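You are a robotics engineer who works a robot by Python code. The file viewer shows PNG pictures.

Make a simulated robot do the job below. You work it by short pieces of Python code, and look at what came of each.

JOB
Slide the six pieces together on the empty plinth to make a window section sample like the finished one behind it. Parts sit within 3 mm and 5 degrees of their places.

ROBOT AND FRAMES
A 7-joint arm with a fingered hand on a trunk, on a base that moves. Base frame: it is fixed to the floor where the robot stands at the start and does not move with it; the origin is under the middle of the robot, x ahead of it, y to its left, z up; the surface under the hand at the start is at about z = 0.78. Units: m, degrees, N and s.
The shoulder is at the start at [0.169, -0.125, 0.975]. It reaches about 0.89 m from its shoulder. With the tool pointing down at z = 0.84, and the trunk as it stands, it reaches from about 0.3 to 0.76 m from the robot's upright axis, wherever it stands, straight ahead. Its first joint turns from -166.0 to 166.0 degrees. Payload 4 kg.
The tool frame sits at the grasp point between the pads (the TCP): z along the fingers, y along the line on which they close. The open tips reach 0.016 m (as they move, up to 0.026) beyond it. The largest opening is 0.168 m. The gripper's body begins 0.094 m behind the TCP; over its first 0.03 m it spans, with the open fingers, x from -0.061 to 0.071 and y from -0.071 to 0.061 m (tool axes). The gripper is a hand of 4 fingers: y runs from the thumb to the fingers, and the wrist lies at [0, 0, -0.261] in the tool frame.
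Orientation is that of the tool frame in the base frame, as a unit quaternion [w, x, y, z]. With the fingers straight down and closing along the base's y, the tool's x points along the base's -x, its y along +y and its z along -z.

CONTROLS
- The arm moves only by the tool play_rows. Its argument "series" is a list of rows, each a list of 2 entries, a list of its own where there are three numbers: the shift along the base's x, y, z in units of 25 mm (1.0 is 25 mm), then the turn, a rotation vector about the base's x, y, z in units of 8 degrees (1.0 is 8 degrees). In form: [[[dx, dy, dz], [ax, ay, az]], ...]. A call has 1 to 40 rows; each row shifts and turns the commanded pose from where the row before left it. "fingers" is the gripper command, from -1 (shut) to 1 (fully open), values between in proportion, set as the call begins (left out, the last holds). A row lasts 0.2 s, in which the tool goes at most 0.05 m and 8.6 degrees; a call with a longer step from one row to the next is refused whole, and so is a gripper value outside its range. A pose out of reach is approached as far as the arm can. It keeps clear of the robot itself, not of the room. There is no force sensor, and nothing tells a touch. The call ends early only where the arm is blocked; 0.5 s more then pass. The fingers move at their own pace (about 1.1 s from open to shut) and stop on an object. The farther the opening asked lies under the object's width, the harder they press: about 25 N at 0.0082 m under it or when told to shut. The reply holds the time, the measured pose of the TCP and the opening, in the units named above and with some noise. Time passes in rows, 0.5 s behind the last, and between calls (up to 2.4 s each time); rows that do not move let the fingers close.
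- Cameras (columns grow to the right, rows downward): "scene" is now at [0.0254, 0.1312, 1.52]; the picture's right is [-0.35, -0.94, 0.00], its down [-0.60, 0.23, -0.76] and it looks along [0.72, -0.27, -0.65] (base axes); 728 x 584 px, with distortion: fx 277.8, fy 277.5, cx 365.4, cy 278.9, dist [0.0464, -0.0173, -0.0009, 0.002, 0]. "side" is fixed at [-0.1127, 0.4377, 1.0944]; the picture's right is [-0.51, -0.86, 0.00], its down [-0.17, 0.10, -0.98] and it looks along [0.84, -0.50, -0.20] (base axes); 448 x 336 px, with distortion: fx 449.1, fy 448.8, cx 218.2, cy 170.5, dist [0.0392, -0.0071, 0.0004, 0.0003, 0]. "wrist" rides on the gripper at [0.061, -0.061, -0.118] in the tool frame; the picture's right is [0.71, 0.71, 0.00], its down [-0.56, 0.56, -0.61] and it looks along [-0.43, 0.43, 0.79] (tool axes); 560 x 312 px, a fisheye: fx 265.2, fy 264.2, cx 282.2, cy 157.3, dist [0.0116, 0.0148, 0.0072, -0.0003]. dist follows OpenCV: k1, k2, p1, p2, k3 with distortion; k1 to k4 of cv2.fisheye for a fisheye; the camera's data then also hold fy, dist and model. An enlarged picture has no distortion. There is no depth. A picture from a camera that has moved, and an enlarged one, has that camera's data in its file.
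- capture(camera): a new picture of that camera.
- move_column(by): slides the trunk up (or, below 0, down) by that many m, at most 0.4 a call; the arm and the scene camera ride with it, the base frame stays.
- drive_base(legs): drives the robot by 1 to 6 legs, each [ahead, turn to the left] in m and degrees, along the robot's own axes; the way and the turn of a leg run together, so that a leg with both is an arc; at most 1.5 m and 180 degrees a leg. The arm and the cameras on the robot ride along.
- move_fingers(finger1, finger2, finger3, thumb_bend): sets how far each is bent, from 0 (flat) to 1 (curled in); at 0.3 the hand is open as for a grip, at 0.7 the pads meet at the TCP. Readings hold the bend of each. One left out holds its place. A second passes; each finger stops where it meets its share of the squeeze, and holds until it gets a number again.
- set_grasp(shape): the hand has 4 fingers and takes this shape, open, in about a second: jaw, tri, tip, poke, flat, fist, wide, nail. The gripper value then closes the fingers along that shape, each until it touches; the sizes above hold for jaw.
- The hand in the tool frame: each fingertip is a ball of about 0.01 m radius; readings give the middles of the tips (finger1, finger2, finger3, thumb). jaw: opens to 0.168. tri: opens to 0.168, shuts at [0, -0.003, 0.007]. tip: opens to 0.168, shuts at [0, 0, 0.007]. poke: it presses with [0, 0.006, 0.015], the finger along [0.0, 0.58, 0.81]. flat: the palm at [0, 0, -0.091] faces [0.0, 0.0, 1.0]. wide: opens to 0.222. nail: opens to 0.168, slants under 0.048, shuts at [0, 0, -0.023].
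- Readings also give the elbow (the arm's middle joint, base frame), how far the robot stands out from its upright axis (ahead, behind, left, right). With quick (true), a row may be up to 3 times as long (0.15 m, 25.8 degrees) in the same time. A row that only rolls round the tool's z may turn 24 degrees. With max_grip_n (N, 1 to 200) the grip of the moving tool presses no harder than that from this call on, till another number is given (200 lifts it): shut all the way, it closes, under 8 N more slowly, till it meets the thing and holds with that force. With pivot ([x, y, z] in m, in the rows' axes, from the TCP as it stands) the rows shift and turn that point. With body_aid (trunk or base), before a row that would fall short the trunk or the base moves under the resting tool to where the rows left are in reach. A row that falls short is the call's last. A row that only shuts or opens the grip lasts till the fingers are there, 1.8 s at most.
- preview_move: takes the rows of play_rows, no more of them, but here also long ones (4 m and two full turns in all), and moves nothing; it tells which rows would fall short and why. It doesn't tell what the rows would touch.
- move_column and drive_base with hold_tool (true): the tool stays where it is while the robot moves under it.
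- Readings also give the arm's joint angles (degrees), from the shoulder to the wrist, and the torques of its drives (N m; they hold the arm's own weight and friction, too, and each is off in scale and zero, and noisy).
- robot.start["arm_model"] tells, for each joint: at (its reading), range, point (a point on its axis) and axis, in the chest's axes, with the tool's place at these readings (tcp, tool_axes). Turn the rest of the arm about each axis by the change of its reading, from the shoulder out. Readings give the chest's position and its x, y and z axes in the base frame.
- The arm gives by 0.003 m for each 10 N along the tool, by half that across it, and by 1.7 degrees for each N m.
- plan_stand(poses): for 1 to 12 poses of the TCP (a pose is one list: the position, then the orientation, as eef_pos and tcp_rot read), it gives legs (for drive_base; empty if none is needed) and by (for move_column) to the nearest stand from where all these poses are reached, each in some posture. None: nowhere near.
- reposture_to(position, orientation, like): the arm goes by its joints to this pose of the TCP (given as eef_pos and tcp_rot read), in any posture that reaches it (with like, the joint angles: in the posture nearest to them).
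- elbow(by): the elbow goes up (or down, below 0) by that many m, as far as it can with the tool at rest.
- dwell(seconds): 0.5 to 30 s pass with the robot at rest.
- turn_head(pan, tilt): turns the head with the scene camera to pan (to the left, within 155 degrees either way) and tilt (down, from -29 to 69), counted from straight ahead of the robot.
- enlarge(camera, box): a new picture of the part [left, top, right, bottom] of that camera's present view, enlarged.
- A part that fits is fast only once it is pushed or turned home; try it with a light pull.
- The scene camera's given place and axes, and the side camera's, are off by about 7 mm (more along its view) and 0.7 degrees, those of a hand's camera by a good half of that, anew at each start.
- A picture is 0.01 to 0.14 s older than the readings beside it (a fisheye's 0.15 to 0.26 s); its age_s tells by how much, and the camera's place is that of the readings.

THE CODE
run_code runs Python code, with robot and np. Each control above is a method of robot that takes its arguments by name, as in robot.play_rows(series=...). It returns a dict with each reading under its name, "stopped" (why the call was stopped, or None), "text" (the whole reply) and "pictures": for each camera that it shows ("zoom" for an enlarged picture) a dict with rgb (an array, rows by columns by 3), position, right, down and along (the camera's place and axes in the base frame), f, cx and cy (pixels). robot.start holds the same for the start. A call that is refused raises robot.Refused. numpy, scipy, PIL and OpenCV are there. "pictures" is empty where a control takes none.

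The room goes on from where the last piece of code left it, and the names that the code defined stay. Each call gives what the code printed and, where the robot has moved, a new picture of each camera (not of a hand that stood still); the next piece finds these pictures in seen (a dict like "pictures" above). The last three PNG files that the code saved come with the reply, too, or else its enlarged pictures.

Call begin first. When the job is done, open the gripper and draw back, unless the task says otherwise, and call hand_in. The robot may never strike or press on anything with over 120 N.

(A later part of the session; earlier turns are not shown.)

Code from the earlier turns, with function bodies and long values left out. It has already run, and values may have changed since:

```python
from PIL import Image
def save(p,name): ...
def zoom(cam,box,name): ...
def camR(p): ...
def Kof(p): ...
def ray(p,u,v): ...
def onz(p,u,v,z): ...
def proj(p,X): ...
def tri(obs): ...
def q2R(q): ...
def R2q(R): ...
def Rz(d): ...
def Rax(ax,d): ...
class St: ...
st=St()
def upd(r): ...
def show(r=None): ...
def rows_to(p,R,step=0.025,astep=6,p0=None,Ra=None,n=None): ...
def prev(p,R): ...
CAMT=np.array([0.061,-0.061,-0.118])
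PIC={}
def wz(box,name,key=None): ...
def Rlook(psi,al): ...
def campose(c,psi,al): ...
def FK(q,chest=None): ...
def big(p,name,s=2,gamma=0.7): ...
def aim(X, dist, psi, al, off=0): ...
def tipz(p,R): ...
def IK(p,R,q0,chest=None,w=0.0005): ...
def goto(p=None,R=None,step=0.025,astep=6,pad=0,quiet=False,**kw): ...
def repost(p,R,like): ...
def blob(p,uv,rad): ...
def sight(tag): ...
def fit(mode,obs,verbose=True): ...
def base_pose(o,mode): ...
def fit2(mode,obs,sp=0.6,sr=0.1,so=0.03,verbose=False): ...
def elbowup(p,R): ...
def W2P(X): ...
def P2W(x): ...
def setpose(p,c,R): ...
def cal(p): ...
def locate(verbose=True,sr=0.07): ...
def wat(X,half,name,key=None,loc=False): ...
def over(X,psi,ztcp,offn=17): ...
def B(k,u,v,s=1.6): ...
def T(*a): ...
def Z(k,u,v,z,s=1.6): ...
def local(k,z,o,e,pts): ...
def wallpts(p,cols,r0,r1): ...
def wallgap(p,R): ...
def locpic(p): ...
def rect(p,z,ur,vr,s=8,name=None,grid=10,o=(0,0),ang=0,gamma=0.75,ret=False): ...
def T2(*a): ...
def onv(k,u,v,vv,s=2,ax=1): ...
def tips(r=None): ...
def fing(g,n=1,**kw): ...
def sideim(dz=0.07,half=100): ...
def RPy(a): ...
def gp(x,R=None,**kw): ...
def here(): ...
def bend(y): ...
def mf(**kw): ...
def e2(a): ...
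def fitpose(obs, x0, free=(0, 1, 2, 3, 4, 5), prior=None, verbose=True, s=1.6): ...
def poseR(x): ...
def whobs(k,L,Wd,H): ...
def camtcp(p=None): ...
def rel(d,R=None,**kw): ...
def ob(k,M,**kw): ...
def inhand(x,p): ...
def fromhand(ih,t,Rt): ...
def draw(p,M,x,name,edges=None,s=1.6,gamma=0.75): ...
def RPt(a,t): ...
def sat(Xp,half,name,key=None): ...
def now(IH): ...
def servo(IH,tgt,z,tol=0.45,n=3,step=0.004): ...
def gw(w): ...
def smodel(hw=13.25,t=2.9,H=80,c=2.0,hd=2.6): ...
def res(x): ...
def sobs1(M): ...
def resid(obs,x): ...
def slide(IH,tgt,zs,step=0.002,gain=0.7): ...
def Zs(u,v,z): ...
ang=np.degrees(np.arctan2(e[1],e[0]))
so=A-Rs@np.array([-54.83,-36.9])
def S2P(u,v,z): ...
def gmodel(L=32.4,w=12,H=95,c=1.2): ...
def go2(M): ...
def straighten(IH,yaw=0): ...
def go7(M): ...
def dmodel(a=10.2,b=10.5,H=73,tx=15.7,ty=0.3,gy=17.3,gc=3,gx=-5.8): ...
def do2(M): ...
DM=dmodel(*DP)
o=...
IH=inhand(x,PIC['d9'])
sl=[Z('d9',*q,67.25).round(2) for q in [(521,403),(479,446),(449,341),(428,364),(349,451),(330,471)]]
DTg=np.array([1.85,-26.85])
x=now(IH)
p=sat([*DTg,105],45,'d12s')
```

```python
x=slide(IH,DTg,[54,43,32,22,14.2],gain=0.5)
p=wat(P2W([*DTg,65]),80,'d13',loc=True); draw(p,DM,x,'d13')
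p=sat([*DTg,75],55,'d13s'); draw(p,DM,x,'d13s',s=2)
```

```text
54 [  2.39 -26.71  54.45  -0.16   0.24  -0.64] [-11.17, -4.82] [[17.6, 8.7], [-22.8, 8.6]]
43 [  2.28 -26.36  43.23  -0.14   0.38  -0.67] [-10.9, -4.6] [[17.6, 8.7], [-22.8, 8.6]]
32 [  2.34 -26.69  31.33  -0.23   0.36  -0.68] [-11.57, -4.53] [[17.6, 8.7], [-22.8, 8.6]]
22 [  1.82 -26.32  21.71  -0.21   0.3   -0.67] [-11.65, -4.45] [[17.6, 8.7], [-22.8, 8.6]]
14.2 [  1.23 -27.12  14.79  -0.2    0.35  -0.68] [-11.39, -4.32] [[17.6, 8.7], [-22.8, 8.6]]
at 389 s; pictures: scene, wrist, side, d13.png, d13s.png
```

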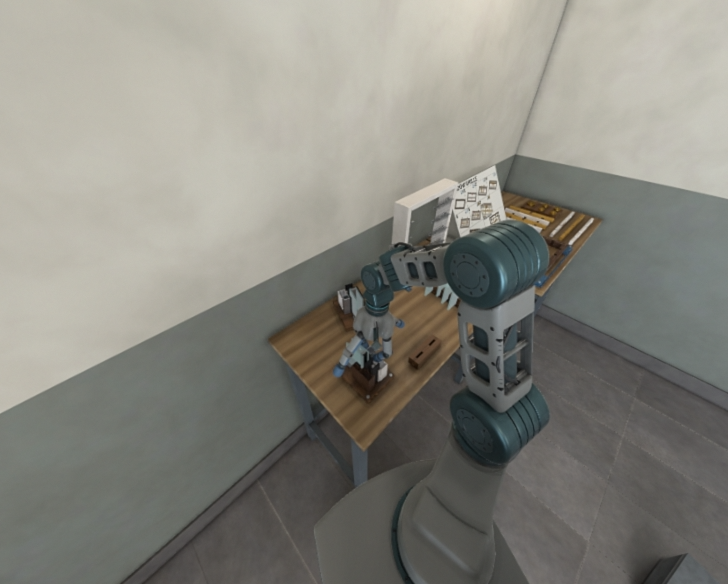

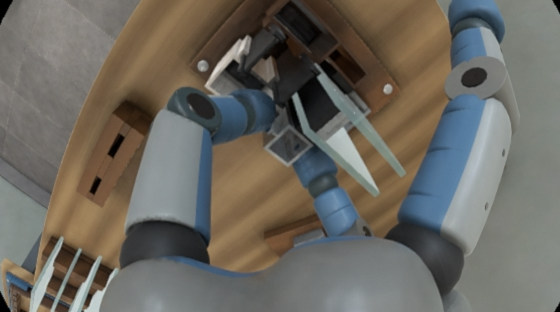

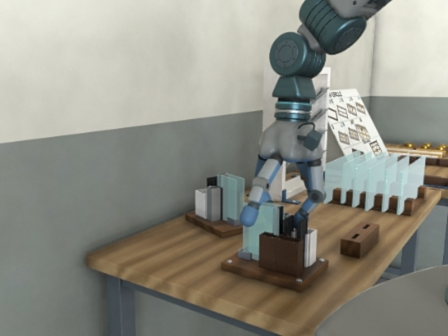

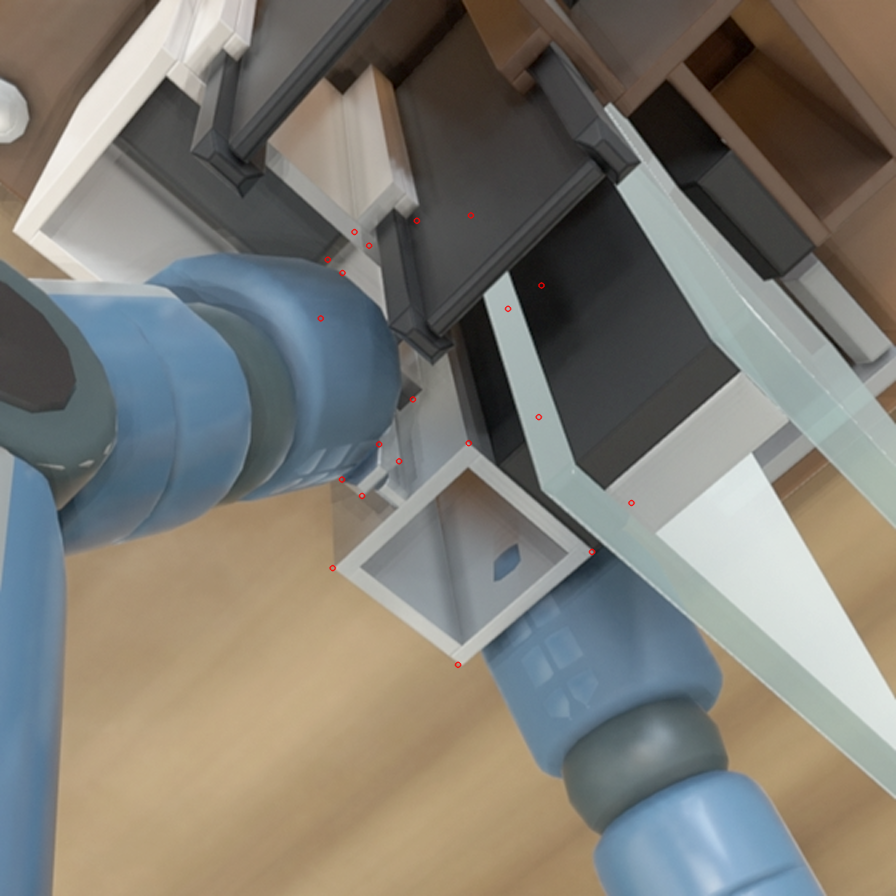

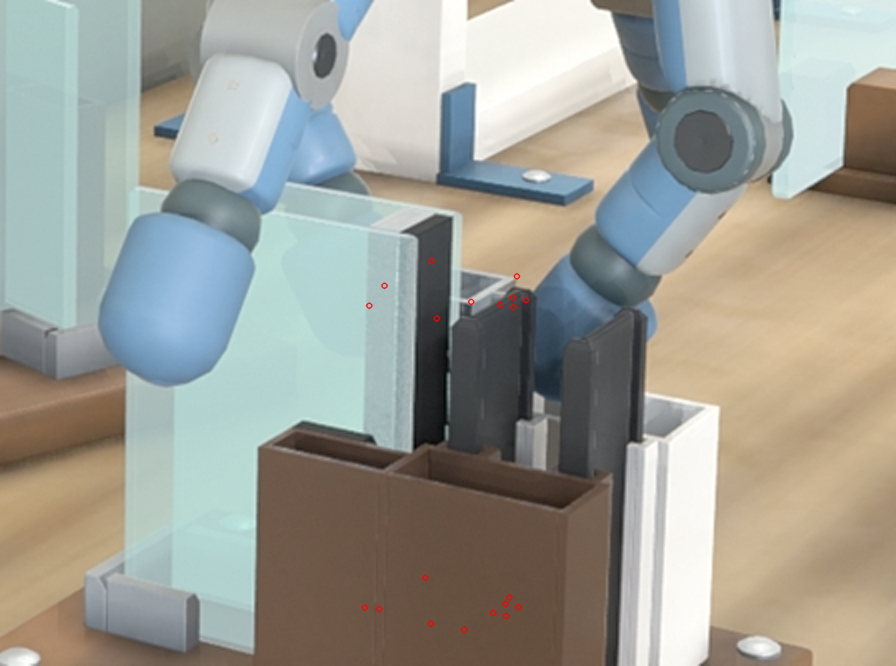

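```python
rel([0.3,0.1,-1.2],pad=3,quiet=True); print(now(IH).round(2))
mf(finger2=0.63,thumb_bend=0.615); mf(finger2=0.595,thumb_bend=0.59); upd(robot.dwell(seconds=0.5)); tips()
rel([0,-4,35],step=0.006,quiet=True); rel([0,-4,55],quiet=True)
goto(R=RPy(-90),quiet=True)
upd(robot.set_grasp(shape='jaw')); fing(1,5); tips()
gp([-4,-10,185],RPy(45),astep=8,pad=3); locate()
p=wat(P2W([0,0,70]),62,'f0',loc=True)
p=sat([0,0,60],62,'f0s')
```

```text
[  1.9  -26.58  13.16  -0.18   0.3   -0.67]
w 0.1166 bend [0.0, 0.63, 0.0, 0.61] tips [[126.1, -0.1, -14.7], [-0.3, 23.9, 7.5], [-125.6, -0.2, -15.0], [-0.3, -28.7, 7.1]]
w 0.1177 bend [0.0, 0.59, 0.0, 0.59] tips [[126.1, -0.1, -14.7], [0.3, 32.0, 7.2], [-125.6, -0.2, -15.0], [0.0, -32.8, 7.2]]
w 0.1177 bend [0.0, 0.59, 0.0, 0.59] tips [[126.1, -0.1, -14.7], [0.3, 32.0, 7.2], [-125.6, -0.2, -15.0], [0.0, -32.8, 7.2]]
w 0.1672 bend [0.3, 0.3, 0.3, 0.29] tips [[94.2, 0.4, 7.0], [-0.3, 93.3, 6.6], [-92.4, -0.3, 6.4], [-0.3, -93.3, 6.0]]
t 402.1 pos [ 0.4526 -0.0148  0.9625] err mm [ 4.9518  3.6192 -2.    ] rot err [-0.03 -0.16  0.27] w 0.1672 stopped None
  J [53.7, -75.7, 1.5, 114.3, 0.0, 64.1, -137.8] tq [0.58, 0.04, -10.03, -5.2, 0.01, -0.03, 0.09] chest [-0.0003, 0.0003, 1.0547]
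n 2 tcpP [  1.17  -9.23 182.74] true-cmd [ 3.67 -0.48 -1.76] rot [ 0.08 -0.1   0.39] corr [ 0.4  -0.39 -1.77 -0.06 -0.07  0.09] res 0.5
at 402 s; pictures: scene, wrist, side, f0.png, f0s.png
```

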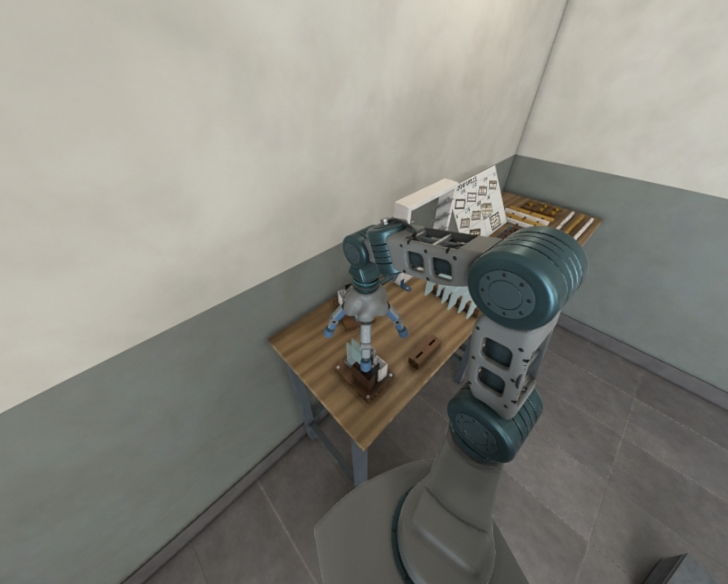

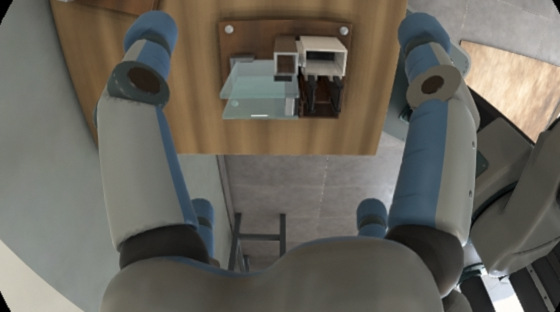

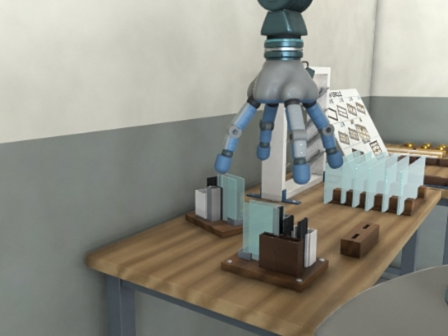

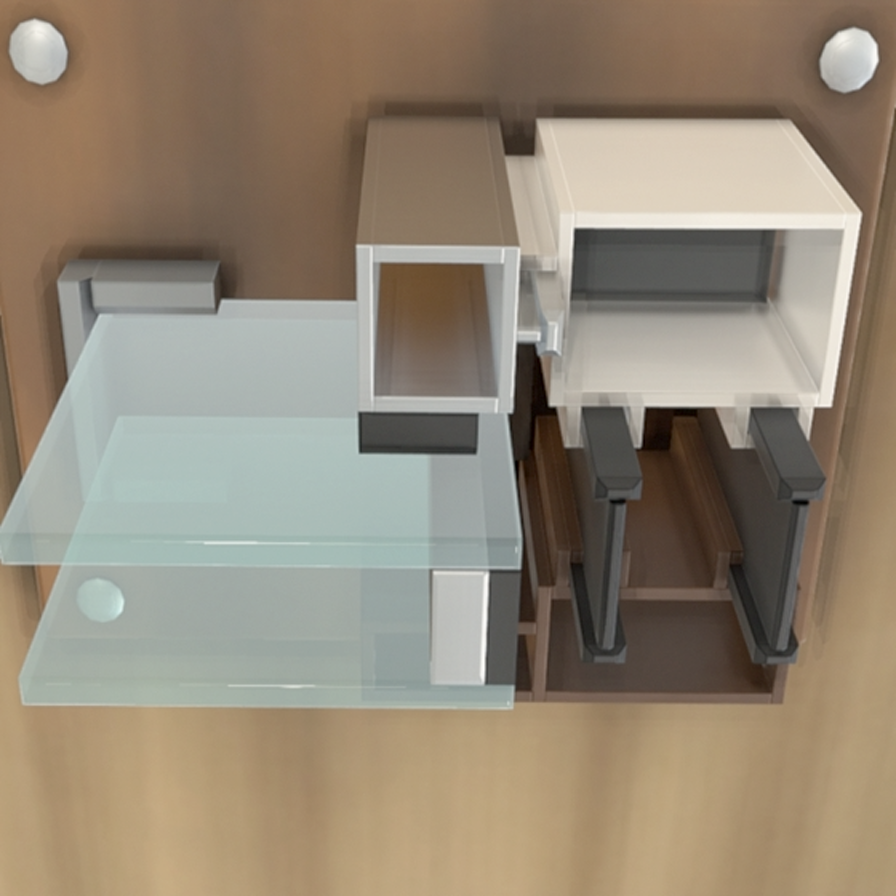

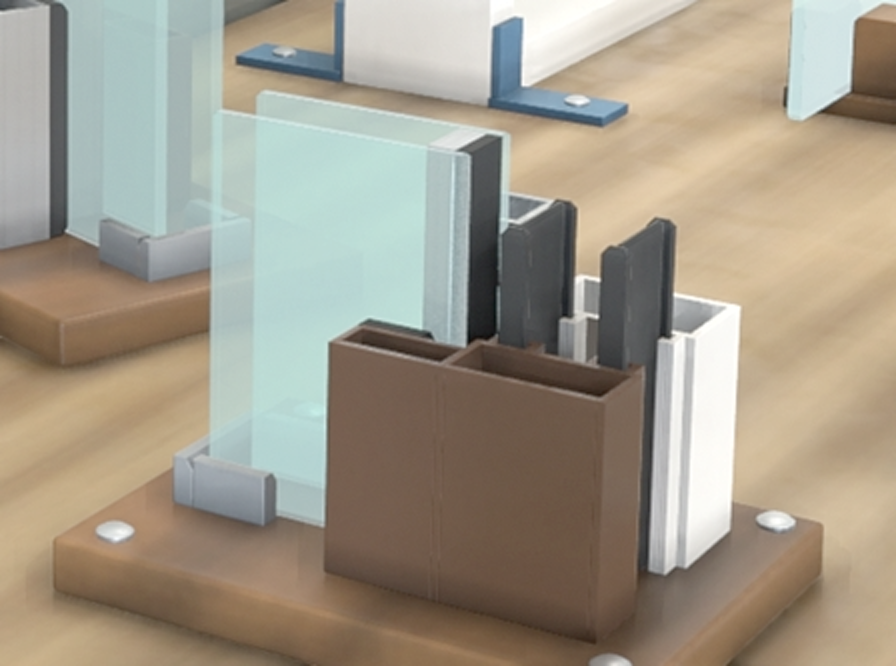

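```python
gp([10,0,200],RPy(-45),astep=8,quiet=True)
R=RPy(-45)@Rax((1,1,0),14); c=P2W([-18,0,310]); pp=c-R@CAMT; print(tipz(pp,R)); prev(pp,R)
goto(pp,R,pad=3); locate()
p=wat(P2W([0,0,75]),66,'f1',loc=True)
im=np.vstack([rect(PIC['f1'],67.3,(-62,70),(-42,42),7,grid=10,gamma=0.6),rect(PIC['w2aL'],67.3,(-62,70),(-42,42),7,grid=10,o=so,ang=ang,gamma=0.6)]); Image.fromarray(im).save('cmp.png')
```

```text
0.9322196219656271
every row is in reach
fingertips at the last pose, as now bent (base frame): [[0.396, 0.041, 0.963], [0.513, 0.094, 0.931], [0.568, -0.025, 0.931], [0.452, -0.079, 0.964]]
t 406.2 pos [0.4838 0.0098 0.953 ] err mm [ 3.7063  3.7941 -1.6352] rot err [-0.13  0.14  0.17] w 0.1672 stopped None
  J [40.8, -63.5, 16.7, 98.5, 3.1, 78.9, -49.9] tq [1.33, -0.66, -13.45, -4.69, 0.14, 0.38, -0.03] chest [0.0002, -0.0002, 1.054]
n 2 tcpP [ 40.3    0.58 173.46] true-cmd [ 3.15  0.58 -1.17] rot [-0.04  0.19  0.04] corr [-0.18 -0.31  0.71 -0.02  0.   -0.01] res 0.3
at 406 s; pictures: scene, wrist, side, f1.png, cmp.png
```

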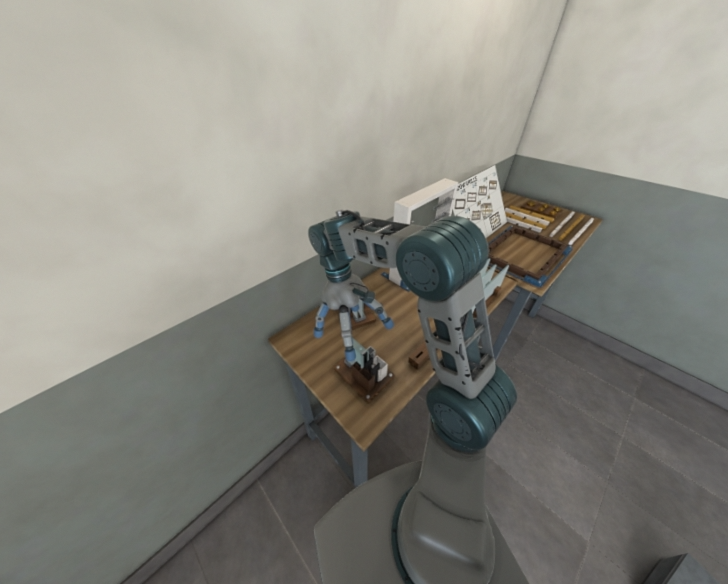

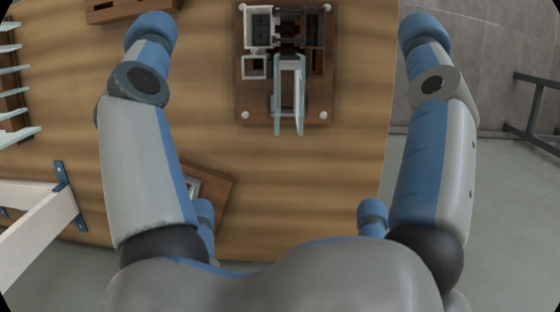

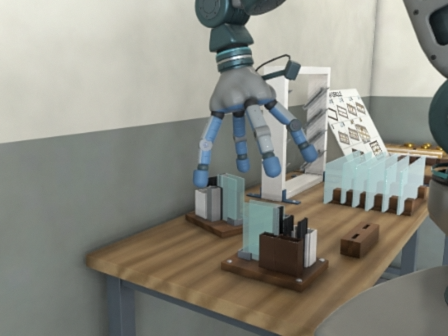

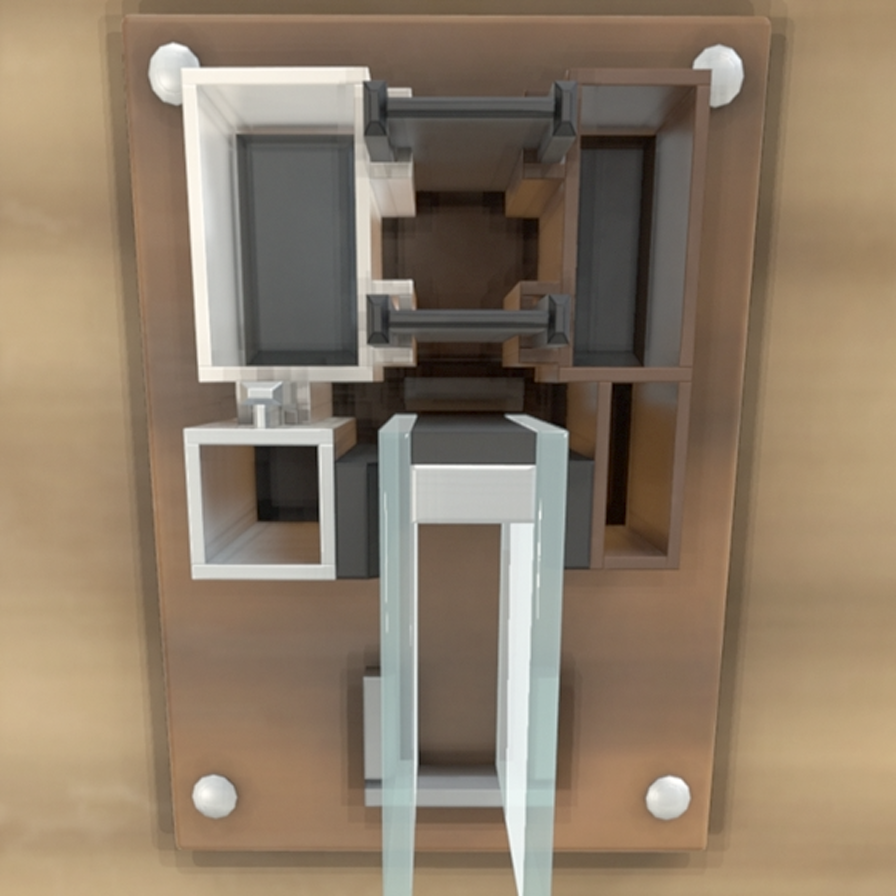

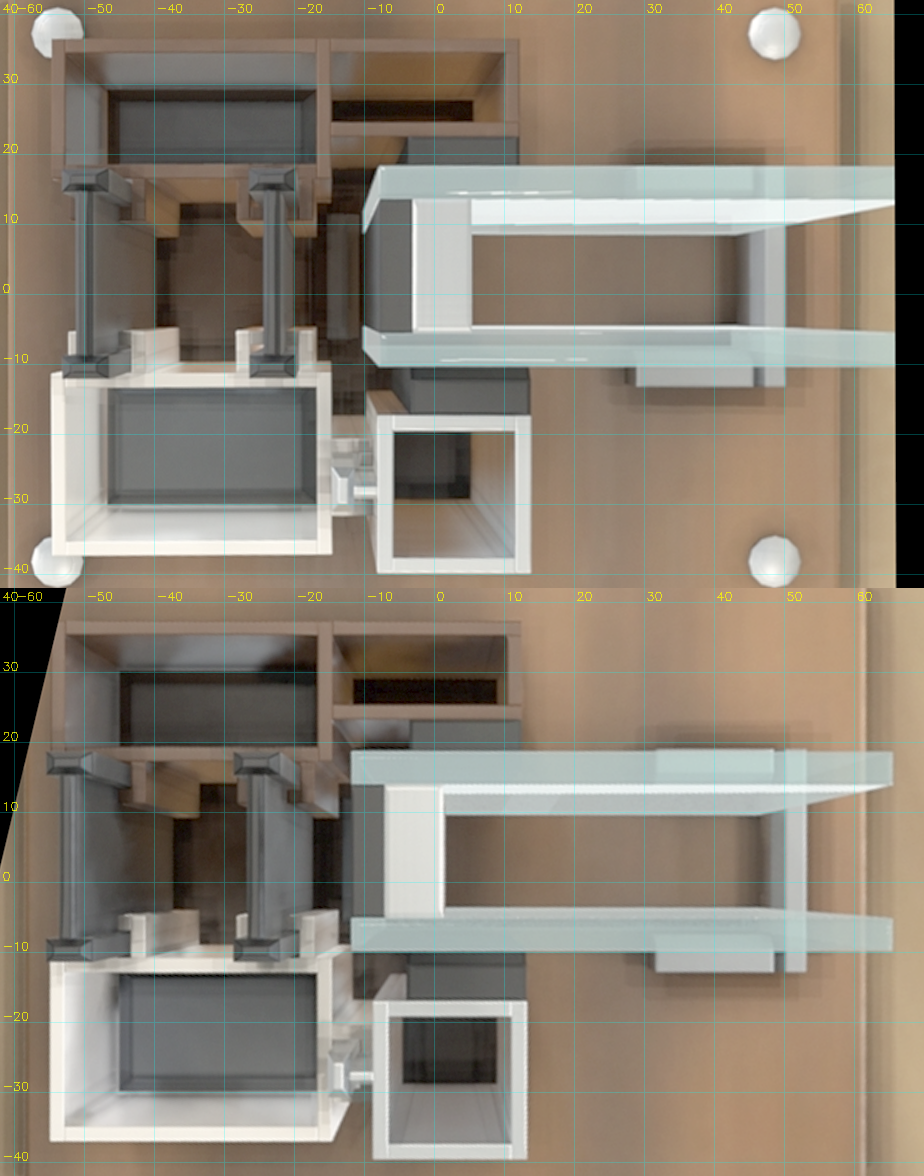

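```python
chk=dict(white_A=((862,212),(182,68)),white_D=((560,211),(199,381)),brown_A=((784,703),(711,71)),bead_outer_free=((356,245),(191,578)),bead_outer_T=((520,246),(184,429)),glass_spacer_p=((514,709),(567,430)),strip_in_m=((619,492),(378,319)),strip_in_p=((603,657),(558,319)),strip_out_m=((802,492),(375,107)),strip_out_p=((775,657),(564,108)))
for n,(a_,b_) in chk.items(): print(n,T(('f0',*a_),('f1',*b_)))
print('sample bead',S2P(268,984,85),S2P(203,748,85),'glass',S2P(803,556,107.5),'brown',S2P(1046,782,67.3))
goto(R=RPy(-45),quiet=True)
gp([-20,-20,290],RPy(-24.5),pad=2)
upd(robot.dwell(seconds=2)); tips()
p=sat([70,-40,55],100,'fin')
z=zoom('scene',[280,270,460,420],'fin2.png')
```

```text
white_A (array([-54.8 , -37.23,  66.57]), array([0.12, 0.12]))
white_D (array([-14.76, -37.1 ,  67.03]), array([0.07, 0.07]))
brown_A (array([-54.71,  36.42,  67.14]), array([0.29, 0.29]))
bead_outer_free (array([ 11.67, -37.32,  84.58]), array([0.01, 0.01]))
bead_outer_T (array([ -8.61, -37.21,  83.98]), array([0.12, 0.12]))
glass_spacer_p (array([ -9.23,  14.84, 107.76]), array([0.06, 0.06]))
strip_in_m (array([-22.36,  -9.38,  93.65]), array([0.11, 0.11]))
strip_in_p (array([-22.25,  14.3 ,  94.02]), array([0.06, 0.06]))
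strip_out_m (array([-46.3 ,  -9.5 ,  93.33]), array([0.03, 0.03]))
strip_out_p (array([-46.1 ,  14.19,  93.79]), array([0.06, 0.06]))
sample bead [ 12.52 -36.78] [ -7.91 -36.74] glass [-9.4  16.02] brown [12.52 37.21]
t 409.2 pos [ 0.4408 -0.0309  1.0685] err mm [ 3.5559  3.2595 -1.    ] rot err [-0.    0.11  0.08] w 0.1672 stopped None
  J [50.4, -69.8, -7.0, 102.2, 0.1, 84.9, -70.9] tq [0.79, -0.06, -7.31, -5.15, -0.13, -0.04, 0.09] chest [-0.0, -0.0004, 1.054]
w 0.1672 bend [0.3, 0.3, 0.3, 0.29] tips [[94.2, 0.4, 7.0], [-0.3, 93.3, 6.6], [-92.4, -0.3, 6.4], [-0.3, -93.3, 6.0]]
at 411 s; pictures: scene, wrist, side, fin.png, fin2.png
```

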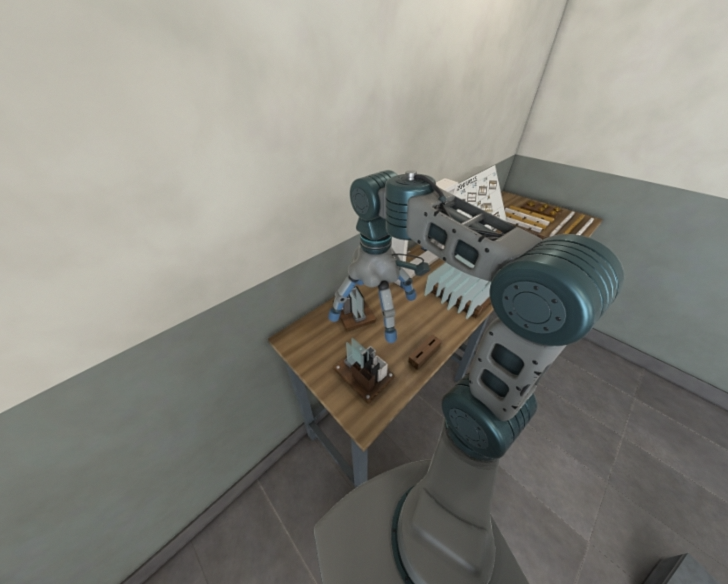

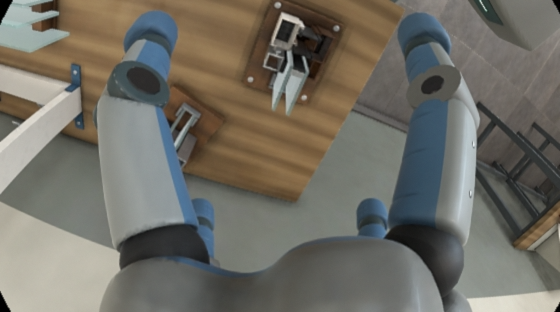

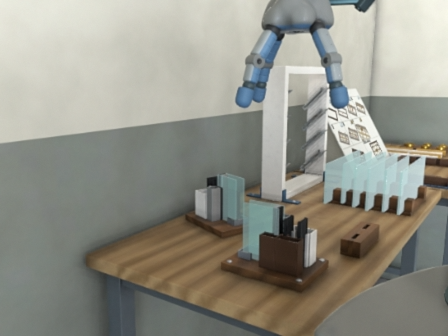

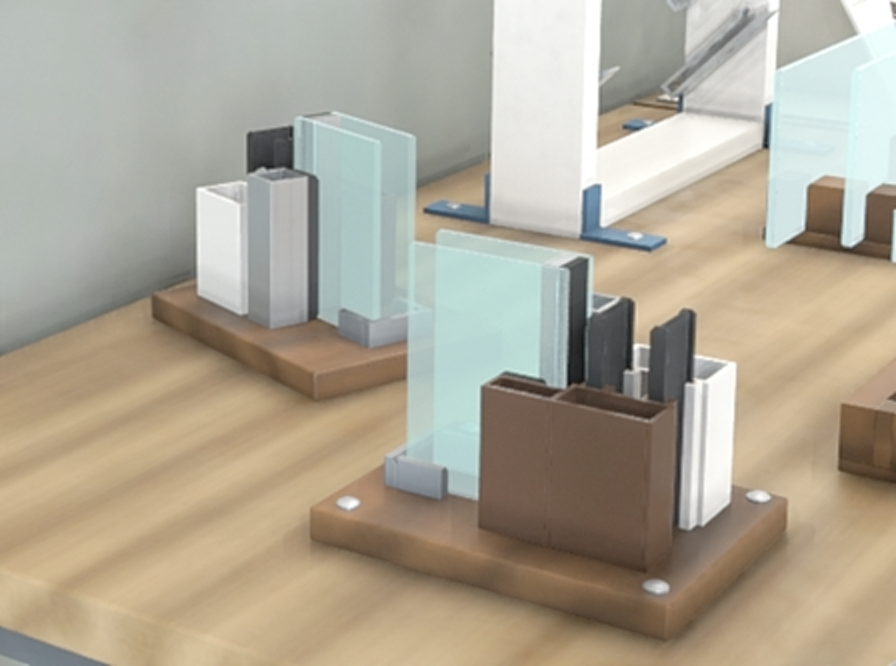

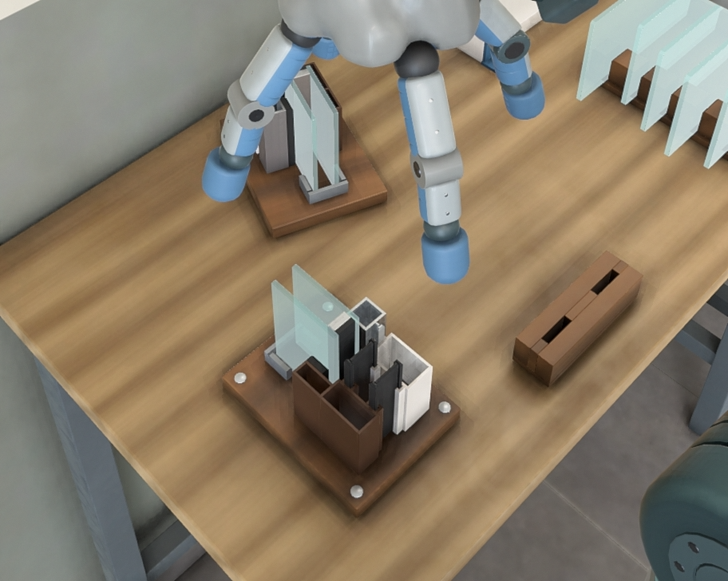

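Request:
hand_in()

```text
Handed in.
```

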